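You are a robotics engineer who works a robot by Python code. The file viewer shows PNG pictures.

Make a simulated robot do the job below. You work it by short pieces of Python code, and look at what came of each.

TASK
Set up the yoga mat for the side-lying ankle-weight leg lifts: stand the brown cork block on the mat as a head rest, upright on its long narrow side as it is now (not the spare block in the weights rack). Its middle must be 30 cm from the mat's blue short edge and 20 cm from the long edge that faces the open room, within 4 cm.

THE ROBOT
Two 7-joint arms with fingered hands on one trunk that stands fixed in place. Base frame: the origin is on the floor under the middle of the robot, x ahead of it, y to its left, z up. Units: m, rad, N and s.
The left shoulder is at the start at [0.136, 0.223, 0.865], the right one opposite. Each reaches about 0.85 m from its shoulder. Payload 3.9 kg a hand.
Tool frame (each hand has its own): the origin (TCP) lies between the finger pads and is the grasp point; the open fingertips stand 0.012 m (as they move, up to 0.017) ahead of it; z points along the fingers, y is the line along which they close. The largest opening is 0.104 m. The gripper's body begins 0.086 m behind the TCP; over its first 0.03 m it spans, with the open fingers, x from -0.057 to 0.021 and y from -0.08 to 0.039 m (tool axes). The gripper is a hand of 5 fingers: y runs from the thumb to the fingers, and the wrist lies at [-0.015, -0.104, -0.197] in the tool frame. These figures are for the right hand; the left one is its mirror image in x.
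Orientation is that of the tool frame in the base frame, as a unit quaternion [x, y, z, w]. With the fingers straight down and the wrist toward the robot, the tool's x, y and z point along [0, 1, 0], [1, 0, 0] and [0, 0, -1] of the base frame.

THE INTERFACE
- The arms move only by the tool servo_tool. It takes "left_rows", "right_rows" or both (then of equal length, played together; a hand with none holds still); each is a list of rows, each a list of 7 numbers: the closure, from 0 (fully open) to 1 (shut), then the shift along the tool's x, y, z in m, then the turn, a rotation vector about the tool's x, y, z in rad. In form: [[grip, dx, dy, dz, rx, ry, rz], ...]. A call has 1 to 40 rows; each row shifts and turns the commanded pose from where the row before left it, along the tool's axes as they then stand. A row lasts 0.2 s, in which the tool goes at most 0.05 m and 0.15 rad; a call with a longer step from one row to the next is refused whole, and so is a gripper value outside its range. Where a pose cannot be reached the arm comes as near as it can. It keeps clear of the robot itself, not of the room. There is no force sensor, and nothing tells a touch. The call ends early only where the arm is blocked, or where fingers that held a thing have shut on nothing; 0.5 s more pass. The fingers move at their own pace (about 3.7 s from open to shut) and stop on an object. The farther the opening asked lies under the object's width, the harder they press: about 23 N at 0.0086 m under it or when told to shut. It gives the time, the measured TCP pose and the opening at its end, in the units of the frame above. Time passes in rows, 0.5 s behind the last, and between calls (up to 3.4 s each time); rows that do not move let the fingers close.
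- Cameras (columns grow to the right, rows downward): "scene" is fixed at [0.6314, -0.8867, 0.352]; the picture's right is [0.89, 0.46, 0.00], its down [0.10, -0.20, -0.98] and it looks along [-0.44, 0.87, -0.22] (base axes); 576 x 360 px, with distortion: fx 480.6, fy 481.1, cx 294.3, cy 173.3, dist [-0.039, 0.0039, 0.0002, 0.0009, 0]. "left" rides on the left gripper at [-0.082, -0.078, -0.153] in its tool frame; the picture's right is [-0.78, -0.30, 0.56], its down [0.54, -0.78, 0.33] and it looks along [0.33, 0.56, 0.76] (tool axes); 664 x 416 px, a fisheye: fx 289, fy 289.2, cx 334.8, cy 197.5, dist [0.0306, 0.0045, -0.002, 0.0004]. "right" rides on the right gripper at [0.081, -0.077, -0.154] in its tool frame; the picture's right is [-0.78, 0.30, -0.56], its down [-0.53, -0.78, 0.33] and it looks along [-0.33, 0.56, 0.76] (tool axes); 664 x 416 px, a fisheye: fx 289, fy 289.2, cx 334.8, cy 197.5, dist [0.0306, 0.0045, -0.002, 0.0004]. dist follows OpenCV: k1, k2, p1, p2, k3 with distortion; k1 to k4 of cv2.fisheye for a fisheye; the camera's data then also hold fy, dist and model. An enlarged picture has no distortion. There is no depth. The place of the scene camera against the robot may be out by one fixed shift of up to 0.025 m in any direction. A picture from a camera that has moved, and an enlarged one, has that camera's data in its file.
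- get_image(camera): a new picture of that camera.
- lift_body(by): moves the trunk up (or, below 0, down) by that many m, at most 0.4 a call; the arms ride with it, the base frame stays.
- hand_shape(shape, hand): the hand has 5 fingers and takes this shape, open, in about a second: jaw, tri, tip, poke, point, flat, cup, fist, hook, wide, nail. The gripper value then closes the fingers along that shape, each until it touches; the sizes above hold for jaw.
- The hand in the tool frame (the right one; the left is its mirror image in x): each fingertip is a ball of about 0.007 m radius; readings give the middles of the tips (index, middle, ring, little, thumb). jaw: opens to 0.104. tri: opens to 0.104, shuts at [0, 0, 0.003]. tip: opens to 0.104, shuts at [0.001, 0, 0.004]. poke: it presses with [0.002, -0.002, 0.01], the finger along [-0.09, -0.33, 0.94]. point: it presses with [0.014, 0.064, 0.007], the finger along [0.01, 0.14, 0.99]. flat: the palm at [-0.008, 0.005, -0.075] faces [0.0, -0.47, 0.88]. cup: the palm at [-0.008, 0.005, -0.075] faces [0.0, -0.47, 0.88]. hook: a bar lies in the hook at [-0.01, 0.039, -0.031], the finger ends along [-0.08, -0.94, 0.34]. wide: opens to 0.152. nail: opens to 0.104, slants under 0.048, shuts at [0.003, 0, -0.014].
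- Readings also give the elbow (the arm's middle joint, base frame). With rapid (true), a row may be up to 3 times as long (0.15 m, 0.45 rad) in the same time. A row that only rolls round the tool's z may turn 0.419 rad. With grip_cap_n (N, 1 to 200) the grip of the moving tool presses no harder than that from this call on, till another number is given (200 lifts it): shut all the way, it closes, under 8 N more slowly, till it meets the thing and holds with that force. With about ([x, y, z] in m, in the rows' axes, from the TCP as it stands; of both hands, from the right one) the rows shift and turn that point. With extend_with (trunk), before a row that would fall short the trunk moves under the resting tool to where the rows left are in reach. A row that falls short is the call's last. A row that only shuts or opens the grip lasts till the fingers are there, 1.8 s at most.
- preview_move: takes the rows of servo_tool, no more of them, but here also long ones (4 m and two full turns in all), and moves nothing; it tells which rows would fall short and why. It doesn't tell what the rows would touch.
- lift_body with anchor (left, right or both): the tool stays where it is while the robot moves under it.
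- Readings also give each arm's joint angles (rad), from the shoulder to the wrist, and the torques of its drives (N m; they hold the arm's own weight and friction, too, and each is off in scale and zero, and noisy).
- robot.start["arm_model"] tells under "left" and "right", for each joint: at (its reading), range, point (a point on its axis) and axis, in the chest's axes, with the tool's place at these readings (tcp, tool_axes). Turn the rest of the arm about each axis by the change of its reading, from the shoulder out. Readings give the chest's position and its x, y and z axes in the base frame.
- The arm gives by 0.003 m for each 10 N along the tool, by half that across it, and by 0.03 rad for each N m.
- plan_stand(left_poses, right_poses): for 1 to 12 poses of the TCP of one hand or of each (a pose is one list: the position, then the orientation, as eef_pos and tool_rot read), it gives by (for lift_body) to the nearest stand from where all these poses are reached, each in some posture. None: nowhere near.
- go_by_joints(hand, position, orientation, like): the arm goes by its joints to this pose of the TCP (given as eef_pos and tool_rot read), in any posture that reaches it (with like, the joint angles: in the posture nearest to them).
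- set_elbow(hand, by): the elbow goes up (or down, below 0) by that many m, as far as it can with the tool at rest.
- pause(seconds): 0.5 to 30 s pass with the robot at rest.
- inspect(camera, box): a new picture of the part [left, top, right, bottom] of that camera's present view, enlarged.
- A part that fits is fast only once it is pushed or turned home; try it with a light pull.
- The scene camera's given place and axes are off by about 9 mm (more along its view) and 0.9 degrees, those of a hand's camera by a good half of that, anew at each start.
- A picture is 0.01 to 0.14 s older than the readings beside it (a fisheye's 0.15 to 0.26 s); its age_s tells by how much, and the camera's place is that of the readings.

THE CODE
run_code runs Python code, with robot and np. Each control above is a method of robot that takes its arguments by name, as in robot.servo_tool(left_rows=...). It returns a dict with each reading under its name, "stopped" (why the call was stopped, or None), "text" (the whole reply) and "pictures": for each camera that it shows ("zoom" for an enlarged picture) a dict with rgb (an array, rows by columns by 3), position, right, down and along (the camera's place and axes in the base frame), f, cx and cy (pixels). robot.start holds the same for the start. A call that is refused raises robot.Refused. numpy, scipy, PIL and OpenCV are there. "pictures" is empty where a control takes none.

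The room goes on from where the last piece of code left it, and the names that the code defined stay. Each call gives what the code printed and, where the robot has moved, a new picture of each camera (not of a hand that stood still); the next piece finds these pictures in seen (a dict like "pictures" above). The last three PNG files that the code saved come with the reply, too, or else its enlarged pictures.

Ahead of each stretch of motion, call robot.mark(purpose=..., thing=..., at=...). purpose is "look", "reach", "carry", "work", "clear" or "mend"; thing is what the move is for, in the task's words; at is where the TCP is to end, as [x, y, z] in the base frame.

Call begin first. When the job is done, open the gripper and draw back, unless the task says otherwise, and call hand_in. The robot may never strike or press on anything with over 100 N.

Request:
begin()

```text
The code runs in /workdir/runs/start0.
time_s: 0.0
left_eef_pos: [0.2989, -0.0468, 0.3142]
left_tool_rot: [0.707, 0.708, 0.0, 0.0]
left_finger_gap: 0.1039
left_shape: jaw
left_fingertips: [[-0.0057, 0.0584, 0.0025], [0.0111, 0.0593, 0.0038], [0.0284, 0.0604, 0.0005], [0.0431, 0.0569, -0.0194], [0.0002, -0.0594, 0.0021]]
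left_joint angles: [0.175, 0.086, -1.063, 1.731, -0.803, -1.229, 1.185]
left_joint torques: [-0.22, -4.29, -1.35, 6.96, -0.65, 0.31, 0.0]
left_elbow: [0.0499, 0.2345, 0.5488]
right_eef_pos: [0.252, -0.3569, 0.2698]
right_tool_rot: [0.707, 0.707, 0.0, 0.0]
right_finger_gap: 0.1036
right_shape: jaw
right_fingertips: [[0.0058, 0.0585, 0.0045], [-0.0111, 0.0586, 0.0038], [-0.0282, 0.0592, 0.0008], [-0.0432, 0.057, -0.0198], [0.0003, -0.0585, 0.0011]]
right_joint angles: [-0.442, 0.524, 0.031, 1.798, 0.168, -0.248, 0.36]
right_joint torques: [-6.62, 5.65, 2.22, 4.17, -0.05, 1.06, -0.01]
right_elbow: [-0.0746, -0.3887, 0.6744]
trunk travel left (down, up): [-0.028, 0.364]
chest position: [0.0999, -0.0007, 0.8827]
chest axes: [[0.8942, 0.0007, -0.4477], [0.0, 1.0, 0.0015], [0.4477, -0.0013, 0.8942]]
at 0 s; pictures: scene, right, left
```

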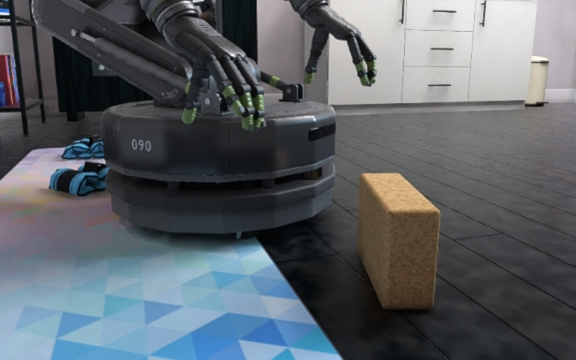

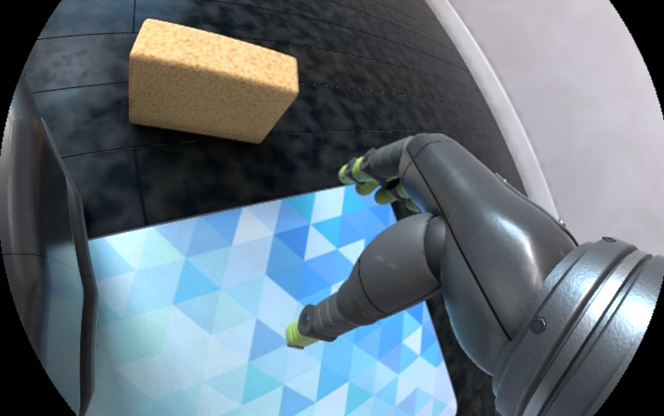

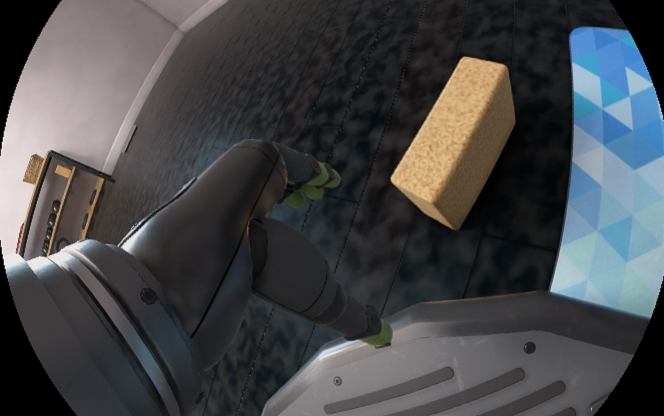

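```python
from PIL import Image
import cv2
s=robot.start
print(s.keys())
for k,p in s['pictures'].items():
    print(k,{a:(b if a!='rgb' else b.shape) for a,b in p.items()})
    Image.fromarray(p['rgb']).resize((p['rgb'].shape[1]*2,p['rgb'].shape[0]*2),Image.LANCZOS).save(f'{k}0.png')
print(s['arm_model'])
```

```text
dict_keys(['stopped', 'text', 'time_s', 'left_eef_pos', 'left_tool_rot', 'left_finger_gap', 'left_shape', 'left_fingertips', 'left_joint angles', 'left_joint torques', 'left_elbow', 'right_eef_pos', 'right_tool_rot', 'right_finger_gap', 'right_shape', 'right_fingertips', 'right_joint angles', 'right_joint torques', 'right_elbow', 'trunk travel left (down, up)', 'chest position', 'chest axes', 'pictures', 'arm_model'])
scene {'position': array([ 0.6314, -0.8867,  0.352 ]), 'right': array([0.8902, 0.4557, 0.    ]), 'down': array([ 0.1006, -0.1965, -0.9753]), 'along': array([-0.4444,  0.8682, -0.2207]), 'f': 480.6, 'cx': 294.3, 'cy': 173.3, 'fy': 481.1, 'dist': array([-0.039 ,  0.0039,  0.0002,  0.0009,  0.    ]), 'model': 'radial', 'age_s': 0.042, 'rgb': (360, 576, 3)}
right {'position': array([ 0.173 , -0.2767,  0.4239]), 'right': array([ 0.2965, -0.777 ,  0.5553]), 'down': array([-0.7775, -0.5341, -0.3321]), 'along': array([ 0.5546, -0.3333, -0.7624]), 'f': 289.0, 'cx': 334.8, 'cy': 197.5, 'fy': 289.2, 'dist': array([ 0.0306,  0.0045, -0.002 ,  0.0004]), 'model': 'fisheye', 'age_s': 0.204, 'rgb': (416, 664, 3)}
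left {'position': array([ 0.2207, -0.1299,  0.4659]), 'right': array([-0.2974, -0.7754, -0.557 ]), 'down': array([-0.7761,  0.5361, -0.332 ]), 'along': array([ 0.5561,  0.3335, -0.7613]), 'f': 289.0, 'cx': 334.8, 'cy': 197.5, 'fy': 289.2, 'dist': array([ 0.0306,  0.0045, -0.002 ,  0.0004]), 'model': 'fisheye', 'age_s': 0.199, 'rgb': (416, 664, 3)}
{'left': {'at': [0.17453, 0.0857, -1.06256, 1.73154, -0.80372, -1.22801, 1.1856], 'range': [[-1.15192, 2.96706], [-0.40143, 2.56563], [-2.56563, 2.56563], [0.03491, 2.51327], [-2.86234, 2.86234], [-2.00713, 2.00713], [-3.00197, 3.00197]], 'point': [[0.0397, 0.1548, 0.0003], [0.0398, 0.2244, 0.0002], [0.0568, 0.2326, -0.0962], [0.1063, 0.2345, -0.321], [0.1556, 0.1489, -0.324], [0.2497, -0.0306, -0.2892], [0.299, -0.0307, -0.3137]], 'axis': [[-0.0007, -1.0, 0.0013], [0.9848, -0.0004, 0.1738], [-0.1732, -0.0841, 0.9813], [-0.8534, -0.4845, -0.1921], [-0.4575, 0.873, -0.1691], [-0.4126, -0.3769, -0.8293], [-0.8956, 0.0018, 0.4448]], 'slides': [False, False, False, False, False, False, False], 'tcp': [0.4314, -0.0461, -0.4188], 'tool_axes': [[0.001, 1.0, -0.0019], [0.8942, -0.0001, 0.4476], [0.4476, -0.0022, -0.8942]]}, 'right': {'at': [-0.44104, 0.52273, 0.03176, 1.79804, 0.1679, -0.24784, 0.35884], 'range': [[-1.15192, 2.96706], [-0.40143, 2.56563], [-2.56563, 2.56563], [0.03491, 2.51327], [-2.86234, 2.86234], [-2.00713, 2.00713], [-3.00197, 3.00197]], 'point': [[0.0395, -0.1522, 0.0007], [0.0395, -0.2217, 0.0008], [0.0031, -0.2709, -0.0761], [-0.0636, -0.3861, -0.2639], [0.0273, -0.3878, -0.3028], [0.2268, -0.3704, -0.3491], [0.2761, -0.3705, -0.3736]], 'axis': [[-0.0007, -1.0, 0.0013], [-0.9043, 0.0012, 0.4268], [-0.3701, -0.5001, -0.7829], [0.1837, -0.8655, 0.466], [0.9706, 0.0847, -0.2253], [0.1551, -0.9358, 0.3165], [0.8958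, -0.0018, -0.4444]], 'slides': [False, False, False, False, False, False, False], 'tcp': [0.4086, -0.3558, -0.4787], 'tool_axes': [[0.001, 1.0, -0.0019], [0.894, -0.0001, 0.448], [0.448, -0.0022, -0.894]]}}
at 0 s; pictures: scene0.png, right0.png, left0.png
```

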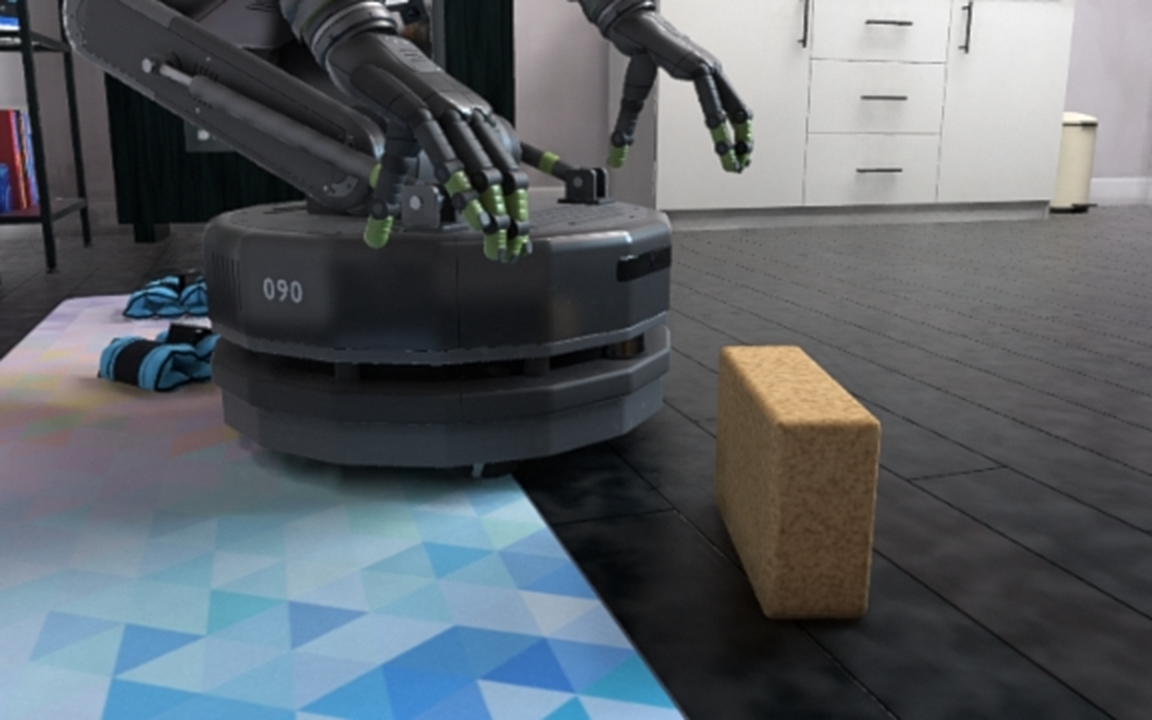

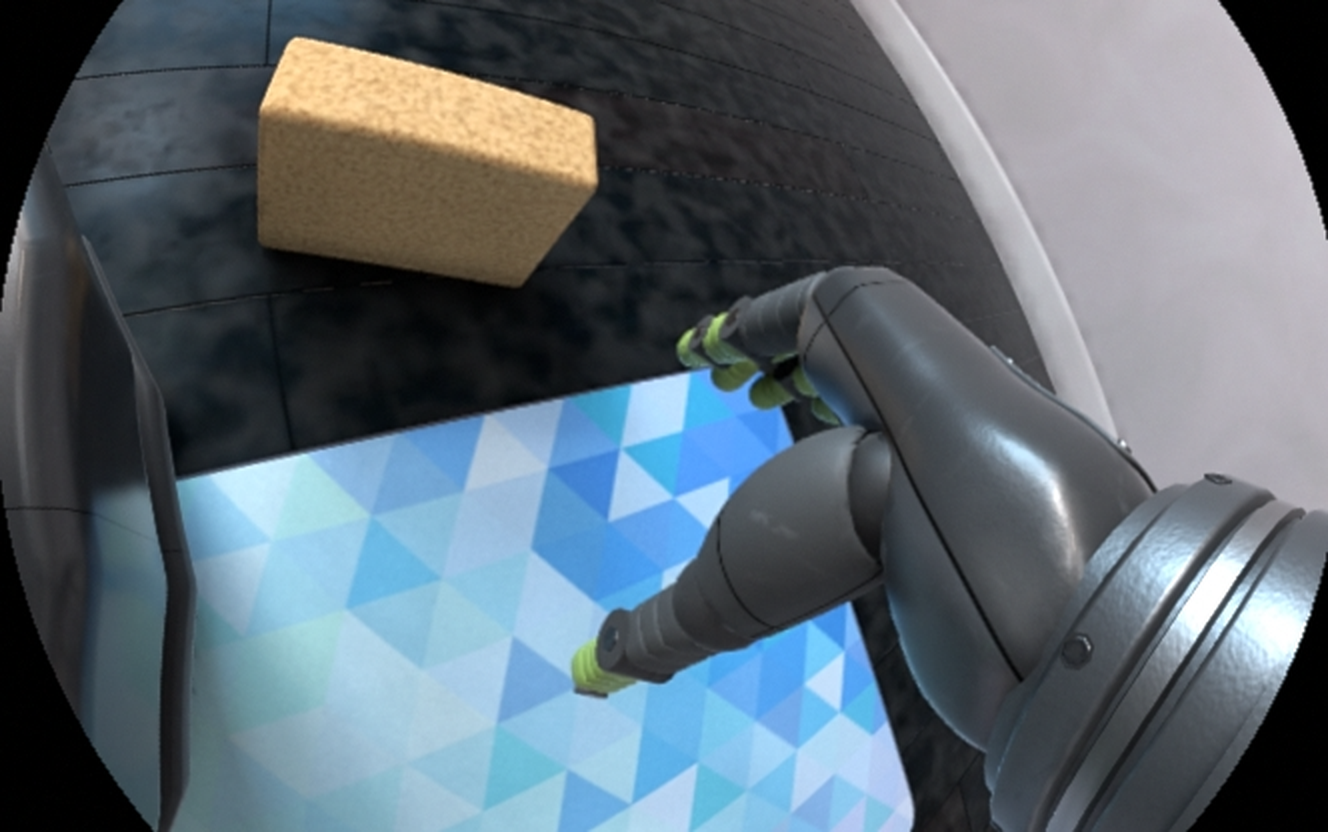

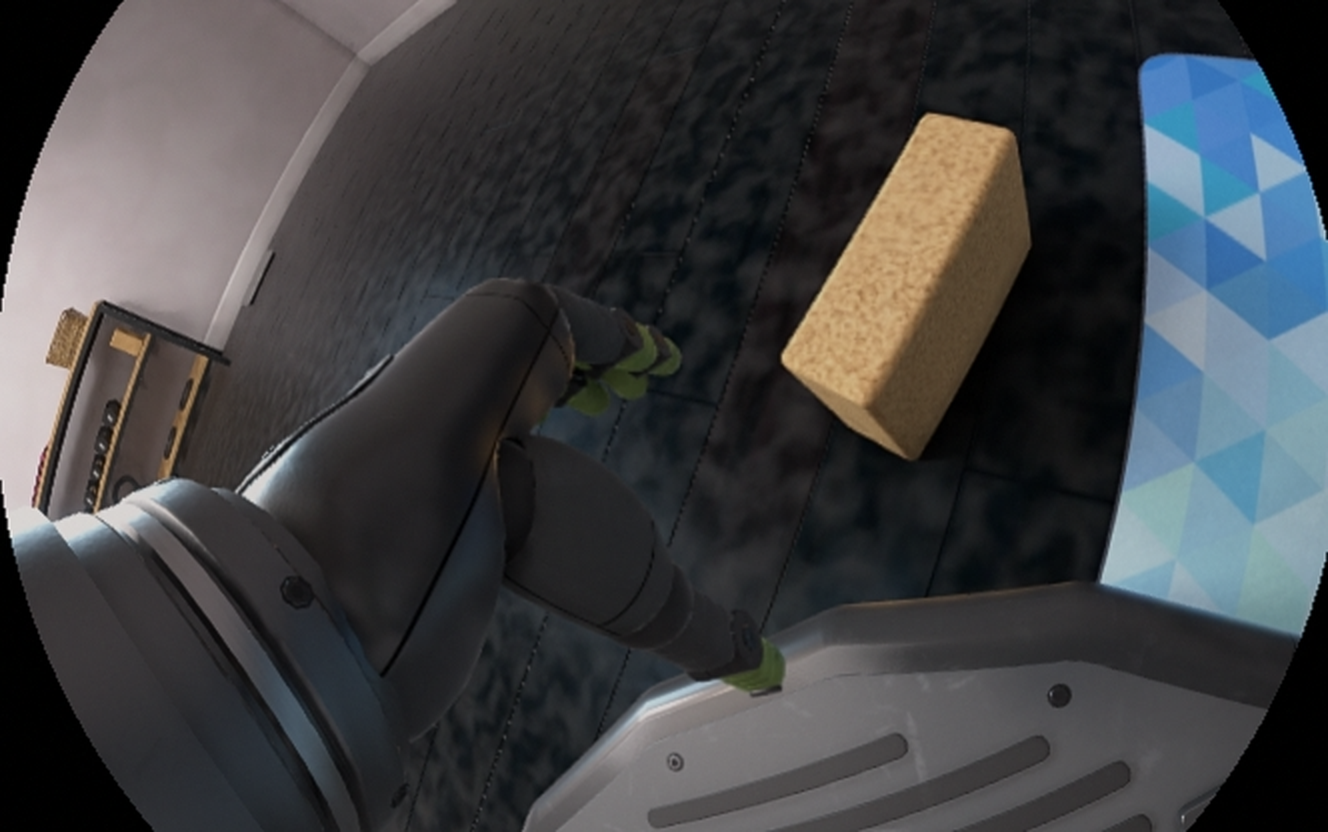

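```python
from scipy.spatial.transform import Rotation as Rot
def camR(p): return np.array([p['right'],p['down'],p['along']])
def proj(p,X):
    X=np.atleast_2d(np.asarray(X,float)); c=(X-p['position'])@camR(p).T
    fx=p['f']; fy=p.get('fy',fx); m=p.get('model',None); d=p.get('dist',None)
    if m=='fisheye':
        r=np.hypot(c[:,0],c[:,1]); th=np.arctan2(r,c[:,2])
        td=th*(1+d[0]*th**2+d[1]*th**4+d[2]*th**6+d[3]*th**8)
        u=c[:,0]/np.maximum(r,1e-9)*td; v=c[:,1]/np.maximum(r,1e-9)*td
    else:
        z=np.where(c[:,2]>1e-3,c[:,2],np.nan)
        u=c[:,0]/z; v=c[:,1]/z
        if m=='radial':
            r2=u*u+v*v; k=1+d[0]*r2+d[1]*r2*r2+d[4]*r2**3
            u,v=u*k+2*d[2]*u*v+d[3]*(r2+2*u*u), v*k+d[2]*(r2+2*v*v)+2*d[3]*u*v
    return np.stack([fx*u+p['cx'],fy*v+p['cy']],1)
def ray(p,uv):
    uv=np.atleast_2d(np.asarray(uv,float)); fx=p['f']; fy=p.get('fy',fx); m=p.get('model',None); d=p.get('dist',None)
    K=np.array([[fx,0,p['cx']],[0,fy,p['cy']],[0,0,1]])
    if m=='fisheye':
        x=(uv[:,0]-p['cx'])/fx; y=(uv[:,1]-p['cy'])/fy; td=np.hypot(x,y); th=td.copy()
        for i in range(20):
            th=td/(1+d[0]*th**2+d[1]*th**4+d[2]*th**6+d[3]*th**8)
        c=np.stack([x/td*np.sin(th),y/td*np.sin(th),np.cos(th)],1)
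    else:
        n=cv2.undistortPoints(uv.reshape(-1,1,2),K,np.array(d) if m=='radial' else None).reshape(-1,2)
        c=np.c_[n,np.ones(len(n))]
    w=c@camR(p); return w/np.linalg.norm(w,axis=1,keepdims=True)
def onz(p,uv,z=0):
    r=ray(p,uv); t=(z-p['position'][2])/r[:,2]; return p['position']+r*t[:,None]
def tri(lst):
    A=np.zeros((3,3));b=np.zeros(3)
    for p,uv in lst:
        r=ray(p,uv)[0]; M=np.eye(3)-np.outer(r,r); A+=M; b+=M@p['position']
    X=np.linalg.solve(A,b)
    return X,[np.round(proj(p,X)[0]-uv,1) for p,uv in lst]
def ortho(p,z=0,xr=(-0.4,1.0),yr=(-1.2,0.3),res=0.0015,grid=True):
    xs=np.arange(xr[1],xr[0],-res); ys=np.arange(yr[1],yr[0],-res)
    Y,X=np.meshgrid(ys,xs); P=np.stack([X.ravel(),Y.ravel(),np.full(X.size,z)],1)
    uv=np.nan_to_num(proj(p,P),nan=-100).astype(np.float32).reshape(*X.shape,2)
    im=cv2.remap(p['rgb'],uv[...,0],uv[...,1],cv2.INTER_CUBIC)
    if grid:
        for x in np.arange(np.ceil(xr[0]*10)/10,xr[1],0.1):
            r=int(round((xr[1]-x)/res)); cv2.line(im,(0,r),(im.shape[1],r),(255,255,0),1) if False else None
            cv2.putText(im,f'{x:.1f}',(0,r+4),0,0.4,(255,255,0),1)
            for y in np.arange(np.ceil(yr[0]*10)/10,yr[1],0.1):
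                c=int(round((yr[1]-y)/res)); cv2.drawMarker(im,(c,r),(255,0,0),cv2.MARKER_CROSS,7,1)
        for y in np.arange(np.ceil(yr[0]*10)/10,yr[1],0.1):
            c=int(round((yr[1]-y)/res)); cv2.putText(im,f'{y:.1f}',(c-14,12),0,0.4,(255,255,0),1)
    return im
P0=s['pictures']
for k in P0: Image.fromarray(ortho(P0[k])).save(f'o_{k}.png')
```

```text
at 0 s; pictures: o_scene.png, o_right.png, o_left.png
```

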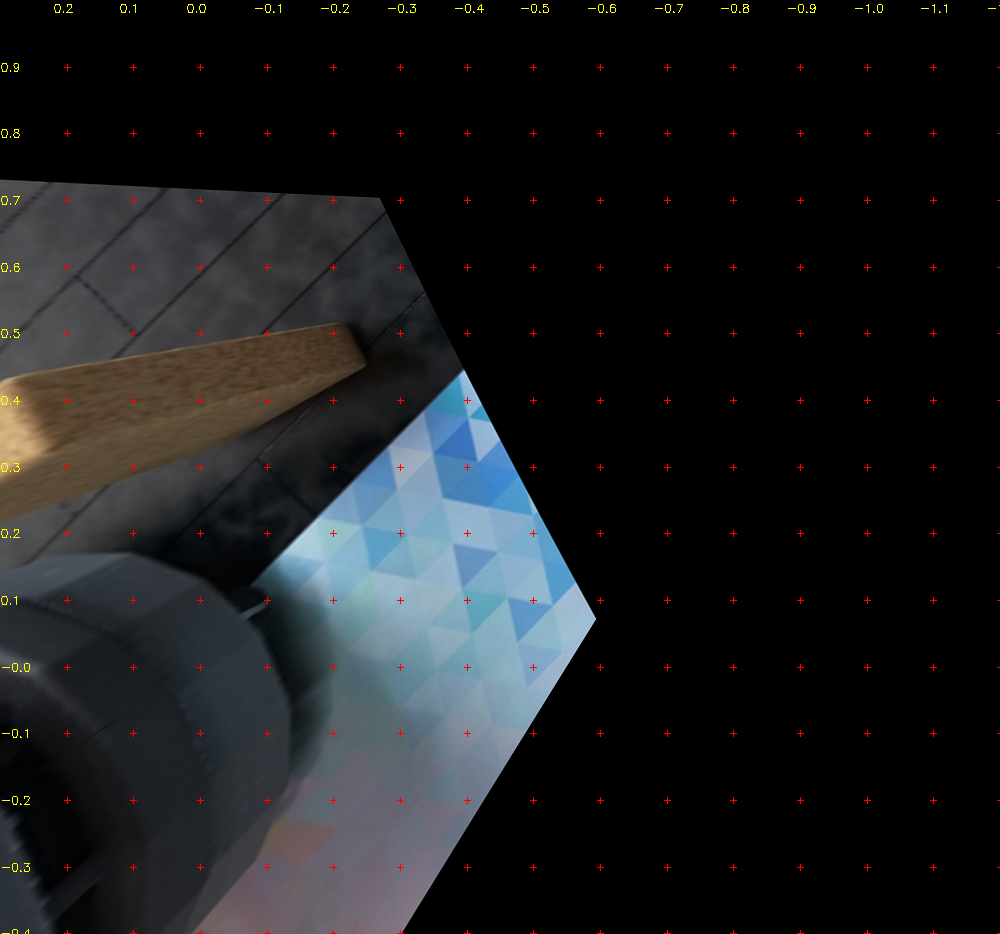

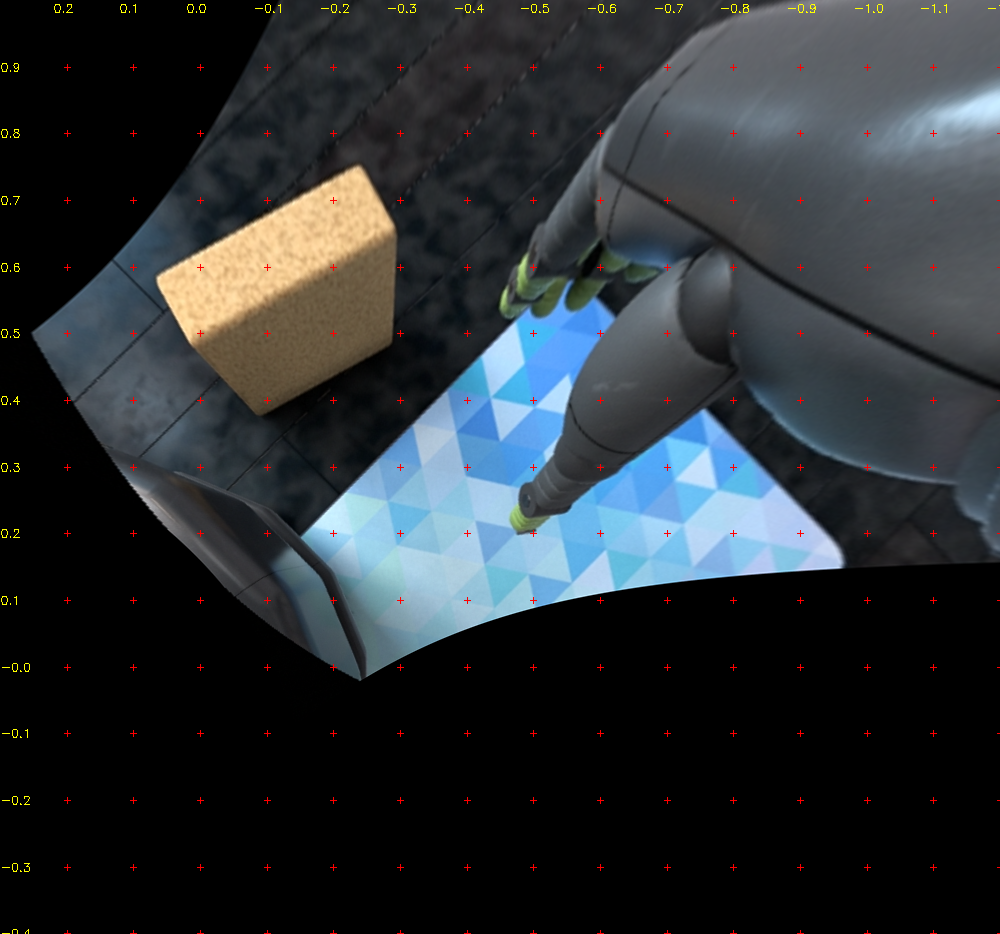

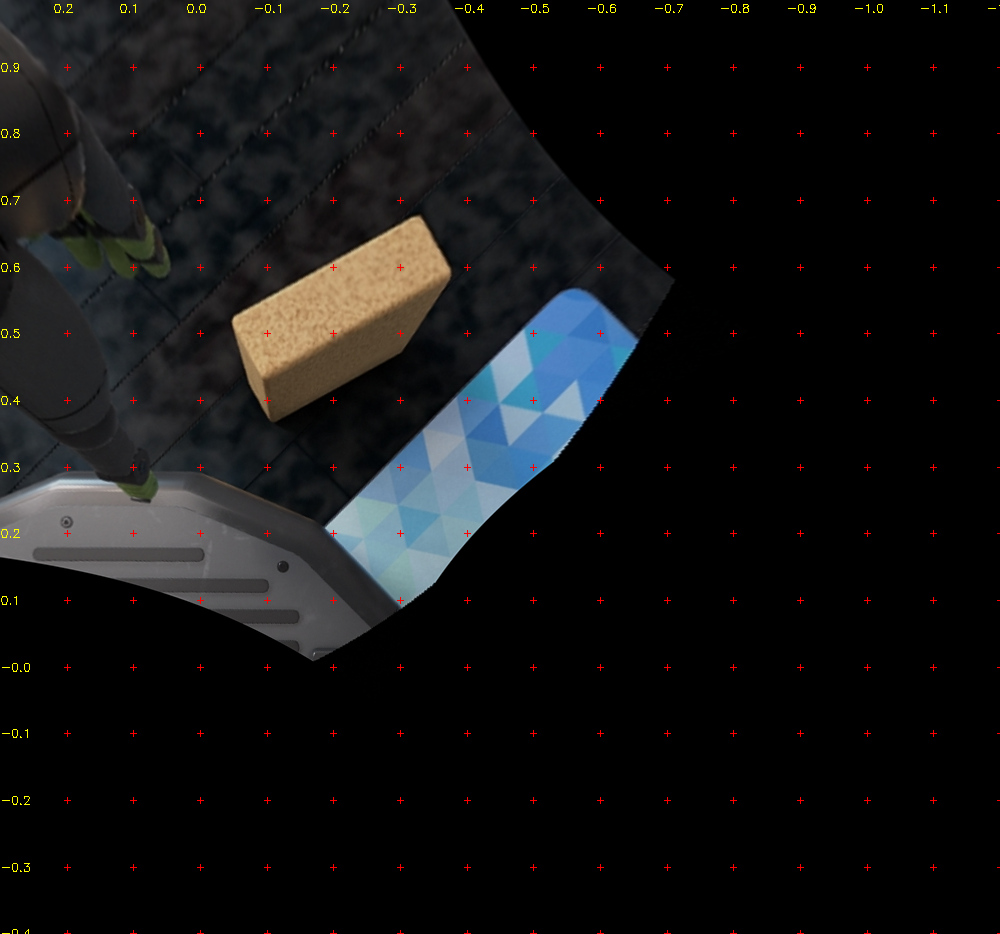

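```python
Z={}
Z['r_block']=robot.inspect(camera='right',box=[110,0,320,160])['pictures']['zoom']
Z['l_block']=robot.inspect(camera='left',box=[370,40,550,245])['pictures']['zoom']
Z['s_block']=robot.inspect(camera='scene',box=[320,155,480,325])['pictures']['zoom']
for k,p in Z.items():
    print(k,{a:(b if a!='rgb' else b.shape) for a,b in p.items()})
    Image.fromarray(p['rgb']).save(k+'.png')
```

```text
r_block {'position': array([ 0.173 , -0.2767,  0.4239]), 'right': array([ 0.2965, -0.777 ,  0.5553]), 'down': array([-0.7775, -0.5341, -0.3321]), 'along': array([ 0.5546, -0.3333, -0.7624]), 'f': 591.4, 'cx': 694.2, 'cy': 675.2, 'age_s': 0.204, 'rgb': (664, 664, 3)}
l_block {'position': array([ 0.2207, -0.1299,  0.4659]), 'right': array([-0.2974, -0.7754, -0.557 ]), 'down': array([-0.7761,  0.5361, -0.332 ]), 'along': array([ 0.5561,  0.3335, -0.7613]), 'f': 705.0, 'cx': -69.0, 'cy': 522.7, 'age_s': 0.199, 'rgb': (664, 664, 3)}
s_block {'position': array([ 0.6314, -0.8867,  0.352 ]), 'right': array([0.8902, 0.4557, 0.    ]), 'down': array([ 0.1006, -0.1965, -0.9753]), 'along': array([-0.4444,  0.8682, -0.2207]), 'f': 1005.6, 'cx': 65.1, 'cy': 38.4, 'age_s': 0.042, 'rgb': (358, 576, 3)}
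at 0 s; pictures: r_block.png, l_block.png, s_block.png
```

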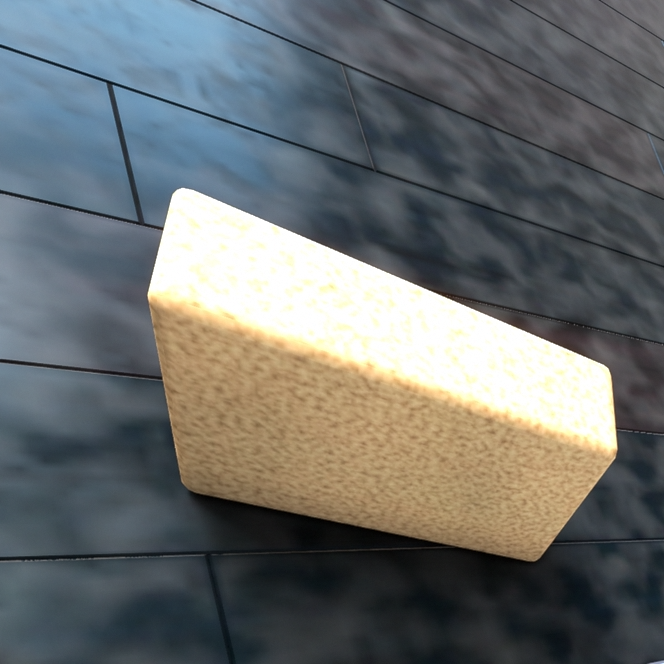

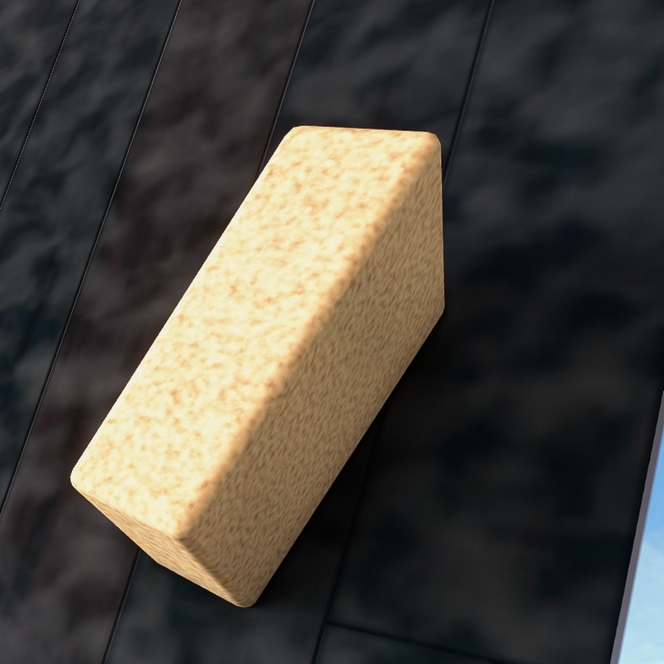

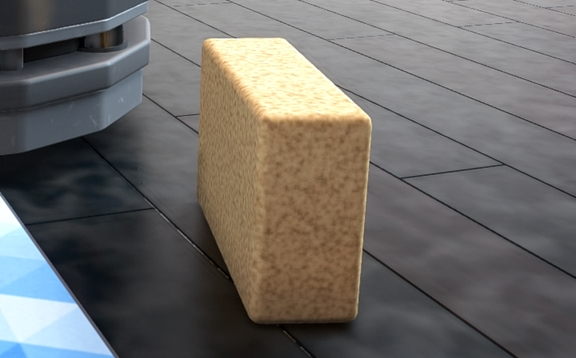

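```python
Z['r_mat']=robot.inspect(camera='right',box=[180,160,480,416])['pictures']['zoom']
Z['l_mat']=robot.inspect(camera='left',box=[520,10,664,200])['pictures']['zoom']
Z['s_mat']=robot.inspect(camera='scene',box=[60,200,360,360])['pictures']['zoom']
for k in ['r_mat','l_mat','s_mat']:
    p=Z[k]
    print(k,p['f'],p['cx'],p['cy'],p['rgb'].shape)
    Image.fromarray(p['rgb']).save(k+'.png')
```

```text
r_mat 471.8 344.9 122.2 (664, 664, 3)
l_mat 307.5 4.4 659.3 (664, 664, 3)
s_mat 909.8 450.9 -5.9 (358, 576, 3)
at 0 s; pictures: r_mat.png, l_mat.png, s_mat.png
```

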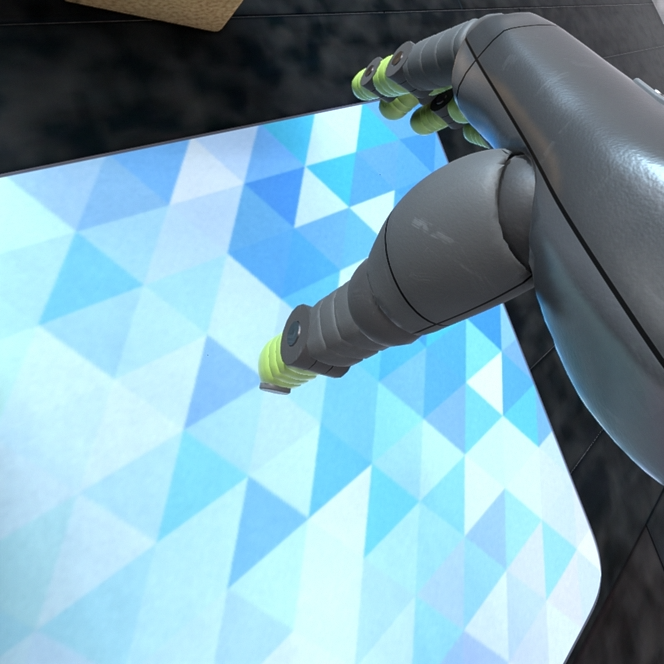

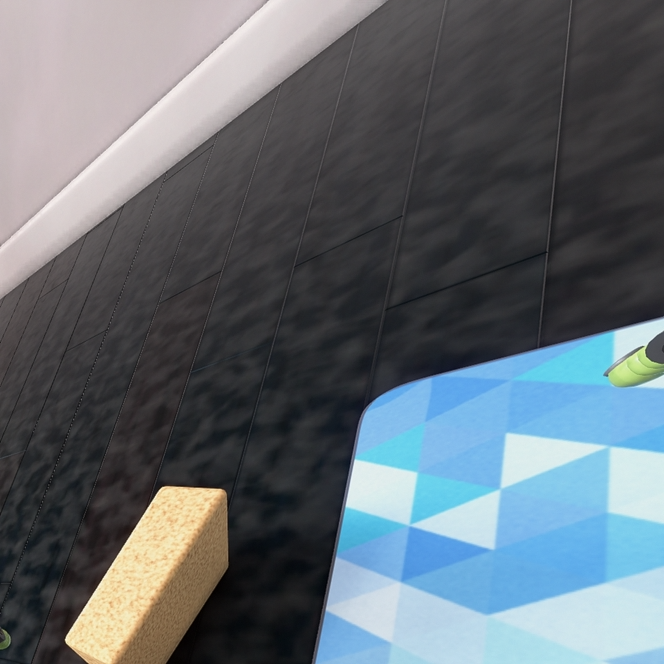

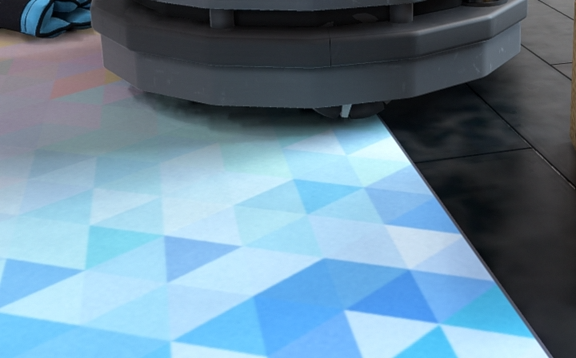

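```python
Z['s_left']=robot.inspect(camera='scene',box=[0,40,200,220])['pictures']['zoom']
Z['r_far']=robot.inspect(camera='right',box=[400,300,560,416])['pictures']['zoom']
Z['l_rack']=robot.inspect(camera='left',box=[0,100,160,270])['pictures']['zoom']
for k in ['s_left','r_far','l_rack']:
    p=Z[k]
    print(k,p['f'],p['cx'],p['cy'],p['rgb'].shape)
    Image.fromarray(p['rgb']).save(k+'.png')
print(onz(P0['scene'],[[25,136],[44,124],[72,121],[330,115],[525,107]]))
print(onz(P0['right'],[[428,0],[490,100],[528,200]]))
print(onz(P0['left'],[[184,33],[112,178],[225,0]]))
```

```text
s_left 941.0 605.3 265.7 (358, 576, 3)
r_far 661.7 -158.0 -190.6 (664, 664, 3)
l_rack 154.8 331.8 331.8 (664, 664, 3)
[[-1.71109333  0.64044738  0.        ]
 [-2.09135174  1.02295773  0.        ]
 [-2.06884294  1.21063822  0.        ]
 [-0.71041487  2.29527143  0.        ]
 [ 0.51769044  3.73275132  0.        ]]
[[ 2.23950268e+00 -5.82680806e-01  5.55111512e-17]
 [ 1.66310625e+00 -1.14591372e+00  0.00000000e+00]
 [ 1.15454939e+00 -1.46581059e+00  0.00000000e+00]]
[[3.67585192 1.0930084  0.        ]
 [2.25132384 2.17330744 0.        ]
 [3.06553816 0.38755119 0.        ]]
at 0 s; pictures: s_left.png, r_far.png, l_rack.png
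```

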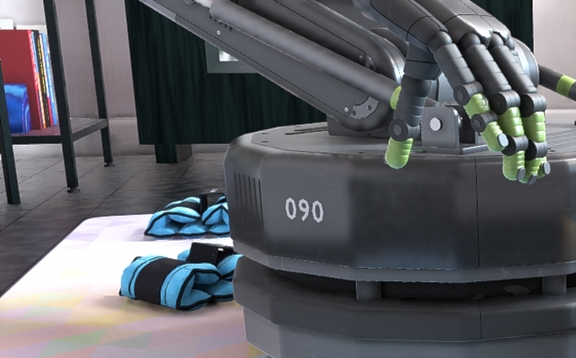

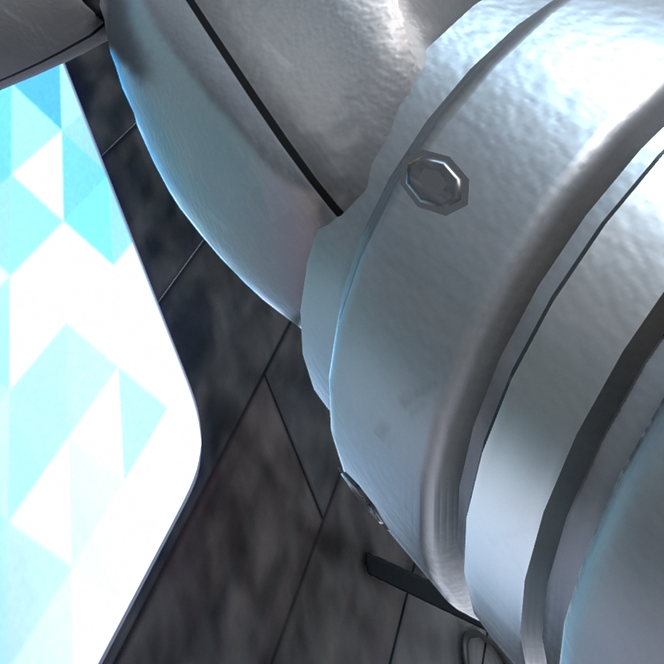

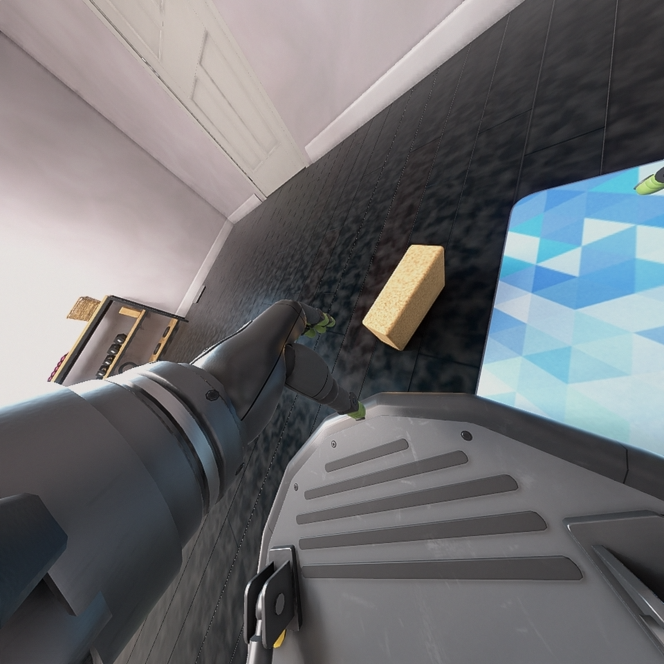

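```python
from scipy.optimize import least_squares
blockobs={'r_block':{'Af':(177,185),'An':(147,297),'Bn':(619,457),'Bf':(611,365),'An0':(184,491),'Bn0':(539,564)},
'l_block':{'Af':(68,484),'An':(183,542),'Bn':(441,132),'Bf':(292,124),'An0':(250,611),'Bn0':(445,312),'Af0':(157,563)},
's_block':{'An':(202,39),'Af':(283,37),'Bn':(262,119),'Bf':(373,116),'Bn0':(252,326),'Bf0':(358,324),'An0':(196,200)}}
matobs=[{'r_mat':(305,166),'l_mat':(410,525),'s_mat':(440,324)},{'r_mat':(245,184),'l_mat':(402,582),'s_mat':(409,270)},
{'r_mat':(295,229),'l_mat':(495,549),'s_mat':(344,311)},{'r_mat':(229,254),'l_mat':(488,615),'s_mat':(323,258)},
{'r_mat':(350,207),'l_mat':(500,489)},{'r_mat':(357,153),'l_mat':(417,473)},{'r_mat':(207,336),'s_mat':(241,246)},
{'r_mat':(184,430),'s_mat':(164,236)},{'r_mat':(248,477),'s_mat':(85,270)},{'r_mat':(158,540),'s_mat':(90,226)},
{'r_mat':(77,232),'s_mat':(364,188)},{'r_mat':(143,285),'s_mat':(307,213)},{'r_mat':(395,191),'l_mat':(506,433)}]
floorobs=[{'r_block':(210,553),'l_block':(325,623),'s_block':(155,208)},{'r_block':(109,82),'s_block':(503,166)},{'r_block':(142,222),'s_block':(402,177)}]
longe={'r_mat':[(0,178),(189,140),(360,104)],'l_mat':[(316,663),(340,535),(357,430)],'s_mat':[(378,116),(463,238),(548,357)]}
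shorte={'r_mat':[(437,133),(447,163),(502,305),(552,430),(590,530)],'l_mat':[(430,377),(540,349),(660,319)],'r_far':[(64,65),(130,240),(185,385)]}
fare={'r_far':[(101,663),(185,495)],'r_mat':[(562,663),(590,610)]}
def corr(p,e):
    q=dict(p); R=Rot.from_rotvec(e[3:6]).as_matrix(); q['position']=p['position']+e[:3]
    for a in ['right','down','along']: q[a]=R@p[a]
    return q
def bcorner(b,n):
    cx,cy,yaw,L,W,H=b; u=np.array([np.cos(yaw),np.sin(yaw),0]); v=np.array([-np.sin(yaw),np.cos(yaw),0])
    return np.array([cx,cy,0 if n.endswith('0') else H])+u*L/2*(1 if n[0]=='B' else -1)+v*W/2*(1 if n[1]=='f' else -1)
MZ=0.005
def unpack(x): return {'r':x[0:6],'l':x[6:12],'s':x[12:18]},x[18:24],x[24:28],x[28:].reshape(-1,2)
def res(x):
    E,b,m,pts=unpack(x); C={k:corr(Z[k],E[k[0]]) for k in Z}; r=[]
    for k,o in blockobs.items():
        for n,uv in o.items(): r+=list((proj(C[k],bcorner(b,n))[0]-uv)/3)
    for i,o in enumerate(matobs+floorobs):
        for k,uv in o.items(): r+=list((proj(C[k],[*pts[i],MZ if i<len(matobs) else 0])[0]-uv)/1.2)
    c=m[:2]; u=np.array([np.cos(m[2]),np.sin(m[2])]); v=np.array([-u[1],u[0]])
    for k,l in longe.items(): r+=list((onz(C[k],l,MZ)[:,:2]-c)@v/0.002)
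    for k,l in shorte.items(): r+=list((onz(C[k],l,MZ)[:,:2]-c)@u/0.002)
    for k,l in fare.items(): r+=list(((onz(C[k],l,MZ)[:,:2]-c)@v-m[3])/0.002)
    for k,sp,sr in [('r',0.004,0.006),('l',0.004,0.006),('s',0.015,0.012)]:
        r+=list(E[k][:3]/sp)+list(E[k][3:]/sr)
    return np.array(r)
p0=[onz(Z[list(o)[0]],list(o.values())[0])[0,:2] for o in matobs+floorobs]
x0=np.r_[np.zeros(18),[0.46,-0.18,-1.08,0.23,0.075,0.15],[0.58,-0.56,2.36,0.61],np.ravel(p0)]
sol=least_squares(res,x0); E,B,M,pts=unpack(sol.x)
np.set_printoptions(precision=4,suppress=True)
print(E,B,M,np.sqrt(np.mean(sol.fun**2)),np.abs(sol.fun).max())
cov=np.linalg.inv(sol.jac.T@sol.jac); print(np.sqrt(np.diag(cov))[18:28])
mu=np.array([np.cos(M[2]),np.sin(M[2])]); mv=np.array([-mu[1],mu[0]])
T=M[:2]+0.3*mu+0.2*mv; print('target',T,np.degrees(B[2]),np.degrees(M[2]))
z=robot.inspect(camera='right',box=[150,250,560,416])['pictures']['zoom']
```

```text
{'r': array([-0.0009, -0.003 , -0.0065, -0.0093,  0.0089,  0.0034]), 'l': array([0.0008, 0.0043, 0.0027, 0.0039, 0.001 , 0.0001]), 's': array([ 0.0015, -0.0177, -0.0026, -0.0097, -0.0069, -0.0101])} [ 0.4483 -0.1806 -1.0603  0.2223  0.071   0.149 ] [ 0.5797 -0.5496  2.3604  0.6036] 0.5266656829075939 1.6217134121661412
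[0.0035 0.0031 0.0057 0.0017 0.001  0.0012 0.0045 0.0045 0.0051 0.005 ]
target [ 0.2259 -0.4803] -60.75043503346182 135.24259513166356
at 0 s; pictures: 011_zoom.png
```

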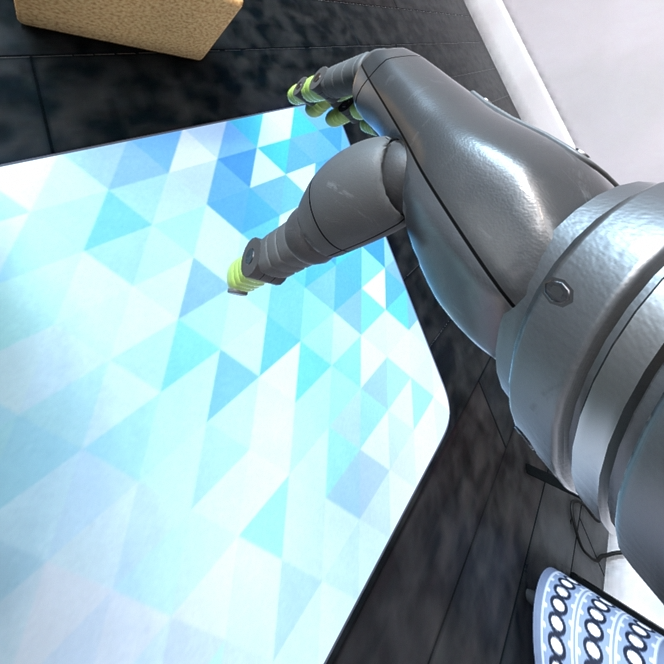

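```python
z=robot.inspect(camera='scene',box=[280,0,400,100])['pictures']['zoom']
zc=corr(z,E['s'])
im=cv2.resize(z['rgb'],None,fx=2,fy=2,interpolation=cv2.INTER_CUBIC)
Rl=Rot.from_quat(s['left_tool_rot']); pl=np.array(s['left_eef_pos'])
for t in s['left_fingertips']:
    u=proj(zc,pl+Rl.apply(t))[0]*2; cv2.circle(im,tuple(int(a) for a in u),4,(255,0,0),-1)
for d,c in [(0.02,(255,0,0)),(0.03,(0,255,0)),(0.045,(0,0,255))]:
    q=proj(zc,pl+Rl.apply([[0,-0.038,0.05],[0,-0.038,-d],[0,0.038,-d],[0,0.038,0.05]]))*2
    cv2.polylines(im,[q.astype(np.int32)],False,c,1)
Image.fromarray(im).save('hand.png')

def Rdown(az):  # fingers down, tool y at azimuth az
    y=np.array([np.cos(az),np.sin(az),0]); zz=np.array([0,0,-1.]); return Rot.from_matrix(np.stack([np.cross(y,zz),y,zz],1))
def rows_from(poses,p,R,grips):
    rows=[]
    for (q,Q),g in zip(poses,grips):
        rows.append([float(g),*map(float,R.inv().apply(q-p)),*map(float,(R.inv()*Q).as_rotvec())]); p,R=q,Q
    return rows
az=B[2]+np.pi/2
Rg=Rdown(az)
pr=np.array(s['right_eef_pos']); Rr=Rot.from_quat(s['right_tool_rot'])
G=np.array([B[0],B[1],0.118])+Rg.apply([0.004,0,0])
for daz in [0,np.radians(16),np.radians(-74)]:
    Rp=Rdown(az+daz); Pp=np.array([T[0],T[1],0.123])+Rp.apply([0.004,0,0])
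    poses=[(G+[0,0,0.09],Rg),(G,Rg),(G+[0,0,0.05],Rg),(Pp+[0,0,0.045],Rp),(Pp,Rp),(Pp+[0,0,0.12],Rp)]
    r=robot.preview_move(right_rows=rows_from(poses,pr,Rr,[0]*6)); print(np.degrees(daz),r['text'])
```

```text
0.0 every row is in reach
right fingertips at the last pose, as now bent (base frame): [[0.271, -0.443, 0.241], [0.28, -0.457, 0.24], [0.288, -0.472, 0.244], [0.294, -0.486, 0.263], [0.171, -0.505, 0.242]]
16.0 right hand would fall short: row 5 (row 5: the arm is stretched; short by 0.009 m and 0.0 rad; another posture of the arm reaches the last pose; with extend_with the robot looks for a place from which the rows are in reach)
right fingertips at the last pose, as now bent (base frame): [[0.259, -0.432, 0.241], [0.271, -0.443, 0.24], [0.283, -0.455, 0.244], [0.293, -0.467, 0.263], [0.18, -0.519, 0.242]]
-74.0 every row is in reach
right fingertips at the last pose, as now bent (base frame): [[0.273, -0.514, 0.241], [0.262, -0.526, 0.24], [0.25, -0.538, 0.244], [0.238, -0.548, 0.263], [0.186, -0.435, 0.242]]
at 0 s; pictures: scene, hand.png
```

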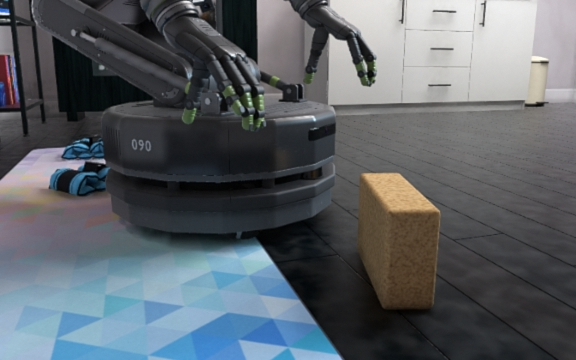

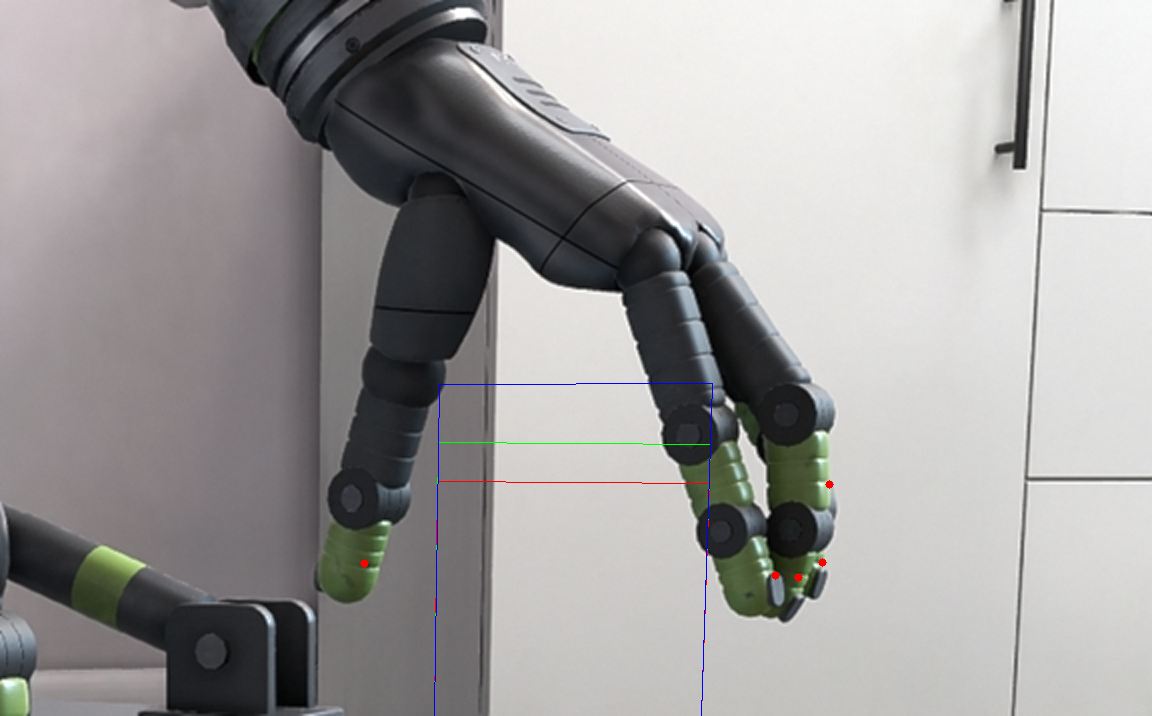

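```python
from scipy.spatial.transform import Slerp
from scipy.special import comb
def bez(cp,n):
    cp=np.array(cp,float); k=len(cp)-1; t=np.linspace(0,1,400)
    c=sum(comb(k,i)*((1-t)**(k-i)*t**i)[:,None]*cp[i] for i in range(k+1))
    L=np.r_[0,np.cumsum(np.linalg.norm(np.diff(c,axis=0),axis=1))]
    e=(1-np.cos(np.pi*np.arange(1,n+1)/n))/2
    return np.stack([np.interp(e*L[-1],L,c[:,j]) for j in range(3)],1),e
def show(r):
    for k in ['stopped','time_s','right_eef_pos','right_tool_rot','right_finger_gap','right_fingertips','right_joint angles','right_joint torques','right_elbow','left_eef_pos','chest position']: print(k,r.get(k))
G=np.array([B[0],B[1],0.130])+Rg.apply([0.005,0,0])
pre=G+[0,0,0.062]
pp,e=bez([pr,[pre[0]-0.02,pre[1]-0.02,0.26],pre],10)
sl=Slerp([0,1],Rot.concatenate([Rr,Rg]))
rows=rows_from([(p,sl(min(1,a))) for p,a in zip(pp,e)],pr,Rr,[0]*10)
robot.mark(purpose='reach',thing='brown cork block',at=G.tolist())
r=robot.servo_tool(right_rows=rows); show(r)
```

```text
stopped None
time_s 2.5
right_eef_pos [0.4469, -0.1772, 0.1933]
right_tool_rot [0.504, 0.864, -0.001, 0.001]
right_finger_gap 0.1036
right_fingertips [[0.0058, 0.0585, 0.0045], [-0.0111, 0.0586, 0.0038], [-0.0282, 0.0592, 0.0008], [-0.0432, 0.057, -0.0198], [0.0003, -0.0585, 0.0011]]
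right_joint angles [0.443, 0.463, -0.682, 1.304, 0.38, -0.375, 0.026]
right_joint torques [6.94, 4.78, 2.18, 4.88, 0.04, 1.21, 0.02]
right_elbow [0.1469, -0.3565, 0.5671]
left_eef_pos [0.2992, -0.0472, 0.3144]
chest position [0.1015, -0.0015, 0.8816]
at 3 s; pictures: scene, right
```

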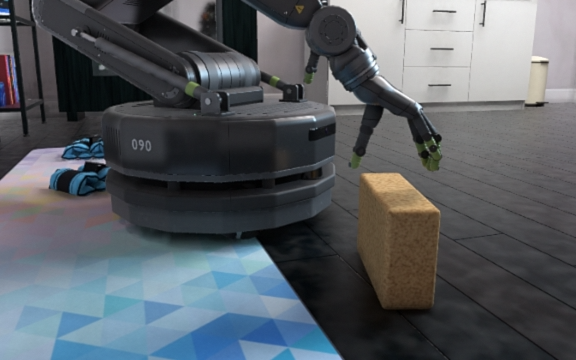

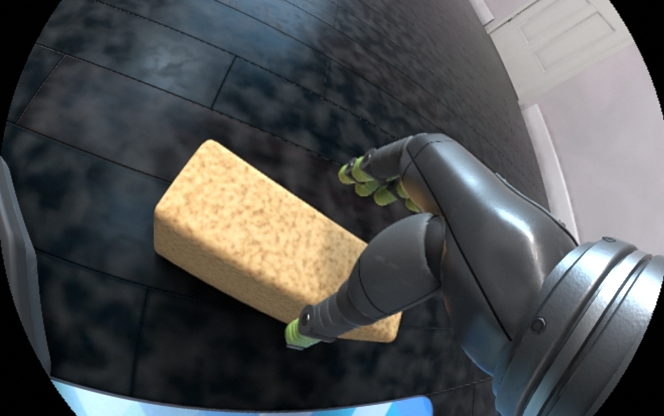

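```python
r1=r
def corr_r(p,st):
    D=Rot.from_quat(st['right_tool_rot'])*Rr.inv()
    return corr(p,np.r_[D.apply(E['r'][:3]),D.apply(E['r'][3:])])
edges=[('Af','An'),('An','Bn'),('Bn','Bf'),('Bf','Af'),('Af0','An0'),('An0','Bn0'),('Bn0','Bf0'),('Bf0','Af0'),('Af','Af0'),('An','An0'),('Bn','Bn0'),('Bf','Bf0')]
def overlay(p,st,b,name,dz=0,sc=2,drop=0):
    im=cv2.resize(p['rgb'],None,fx=sc,fy=sc,interpolation=cv2.INTER_CUBIC)
    for a,c in edges:
        q=(proj(p,np.linspace(bcorner(b,a),bcorner(b,c),12)+[0,0,dz])+0.5)*sc
        if np.isfinite(q).all(): cv2.polylines(im,[q.astype(np.int32)],False,(255,0,0),1)
    R=Rot.from_quat(st['right_tool_rot']); o=np.array(st['right_eef_pos'])
    for t in st['right_fingertips']:
        w=o+R.apply(t); u=(proj(p,[w,w-[0,0,drop]])+0.5)*sc; cv2.circle(im,tuple(int(a) for a in u[0]),3,(255,0,255),-1)
        cv2.polylines(im,[u.astype(np.int32)],False,(0,255,255),1)
    Image.fromarray(im).save(name)
z1=robot.inspect(camera='scene',box=[320,120,480,240])['pictures']['zoom']
z2=robot.inspect(camera='right',box=[140,120,430,370])['pictures']['zoom']
overlay(corr(z1,E['s']),r1,B,'a.png',drop=0.062); overlay(corr_r(z2,r1),r1,B,'b.png',sc=1.5,drop=0.062)
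```

```text
at 3 s; pictures: a.png, b.png
```

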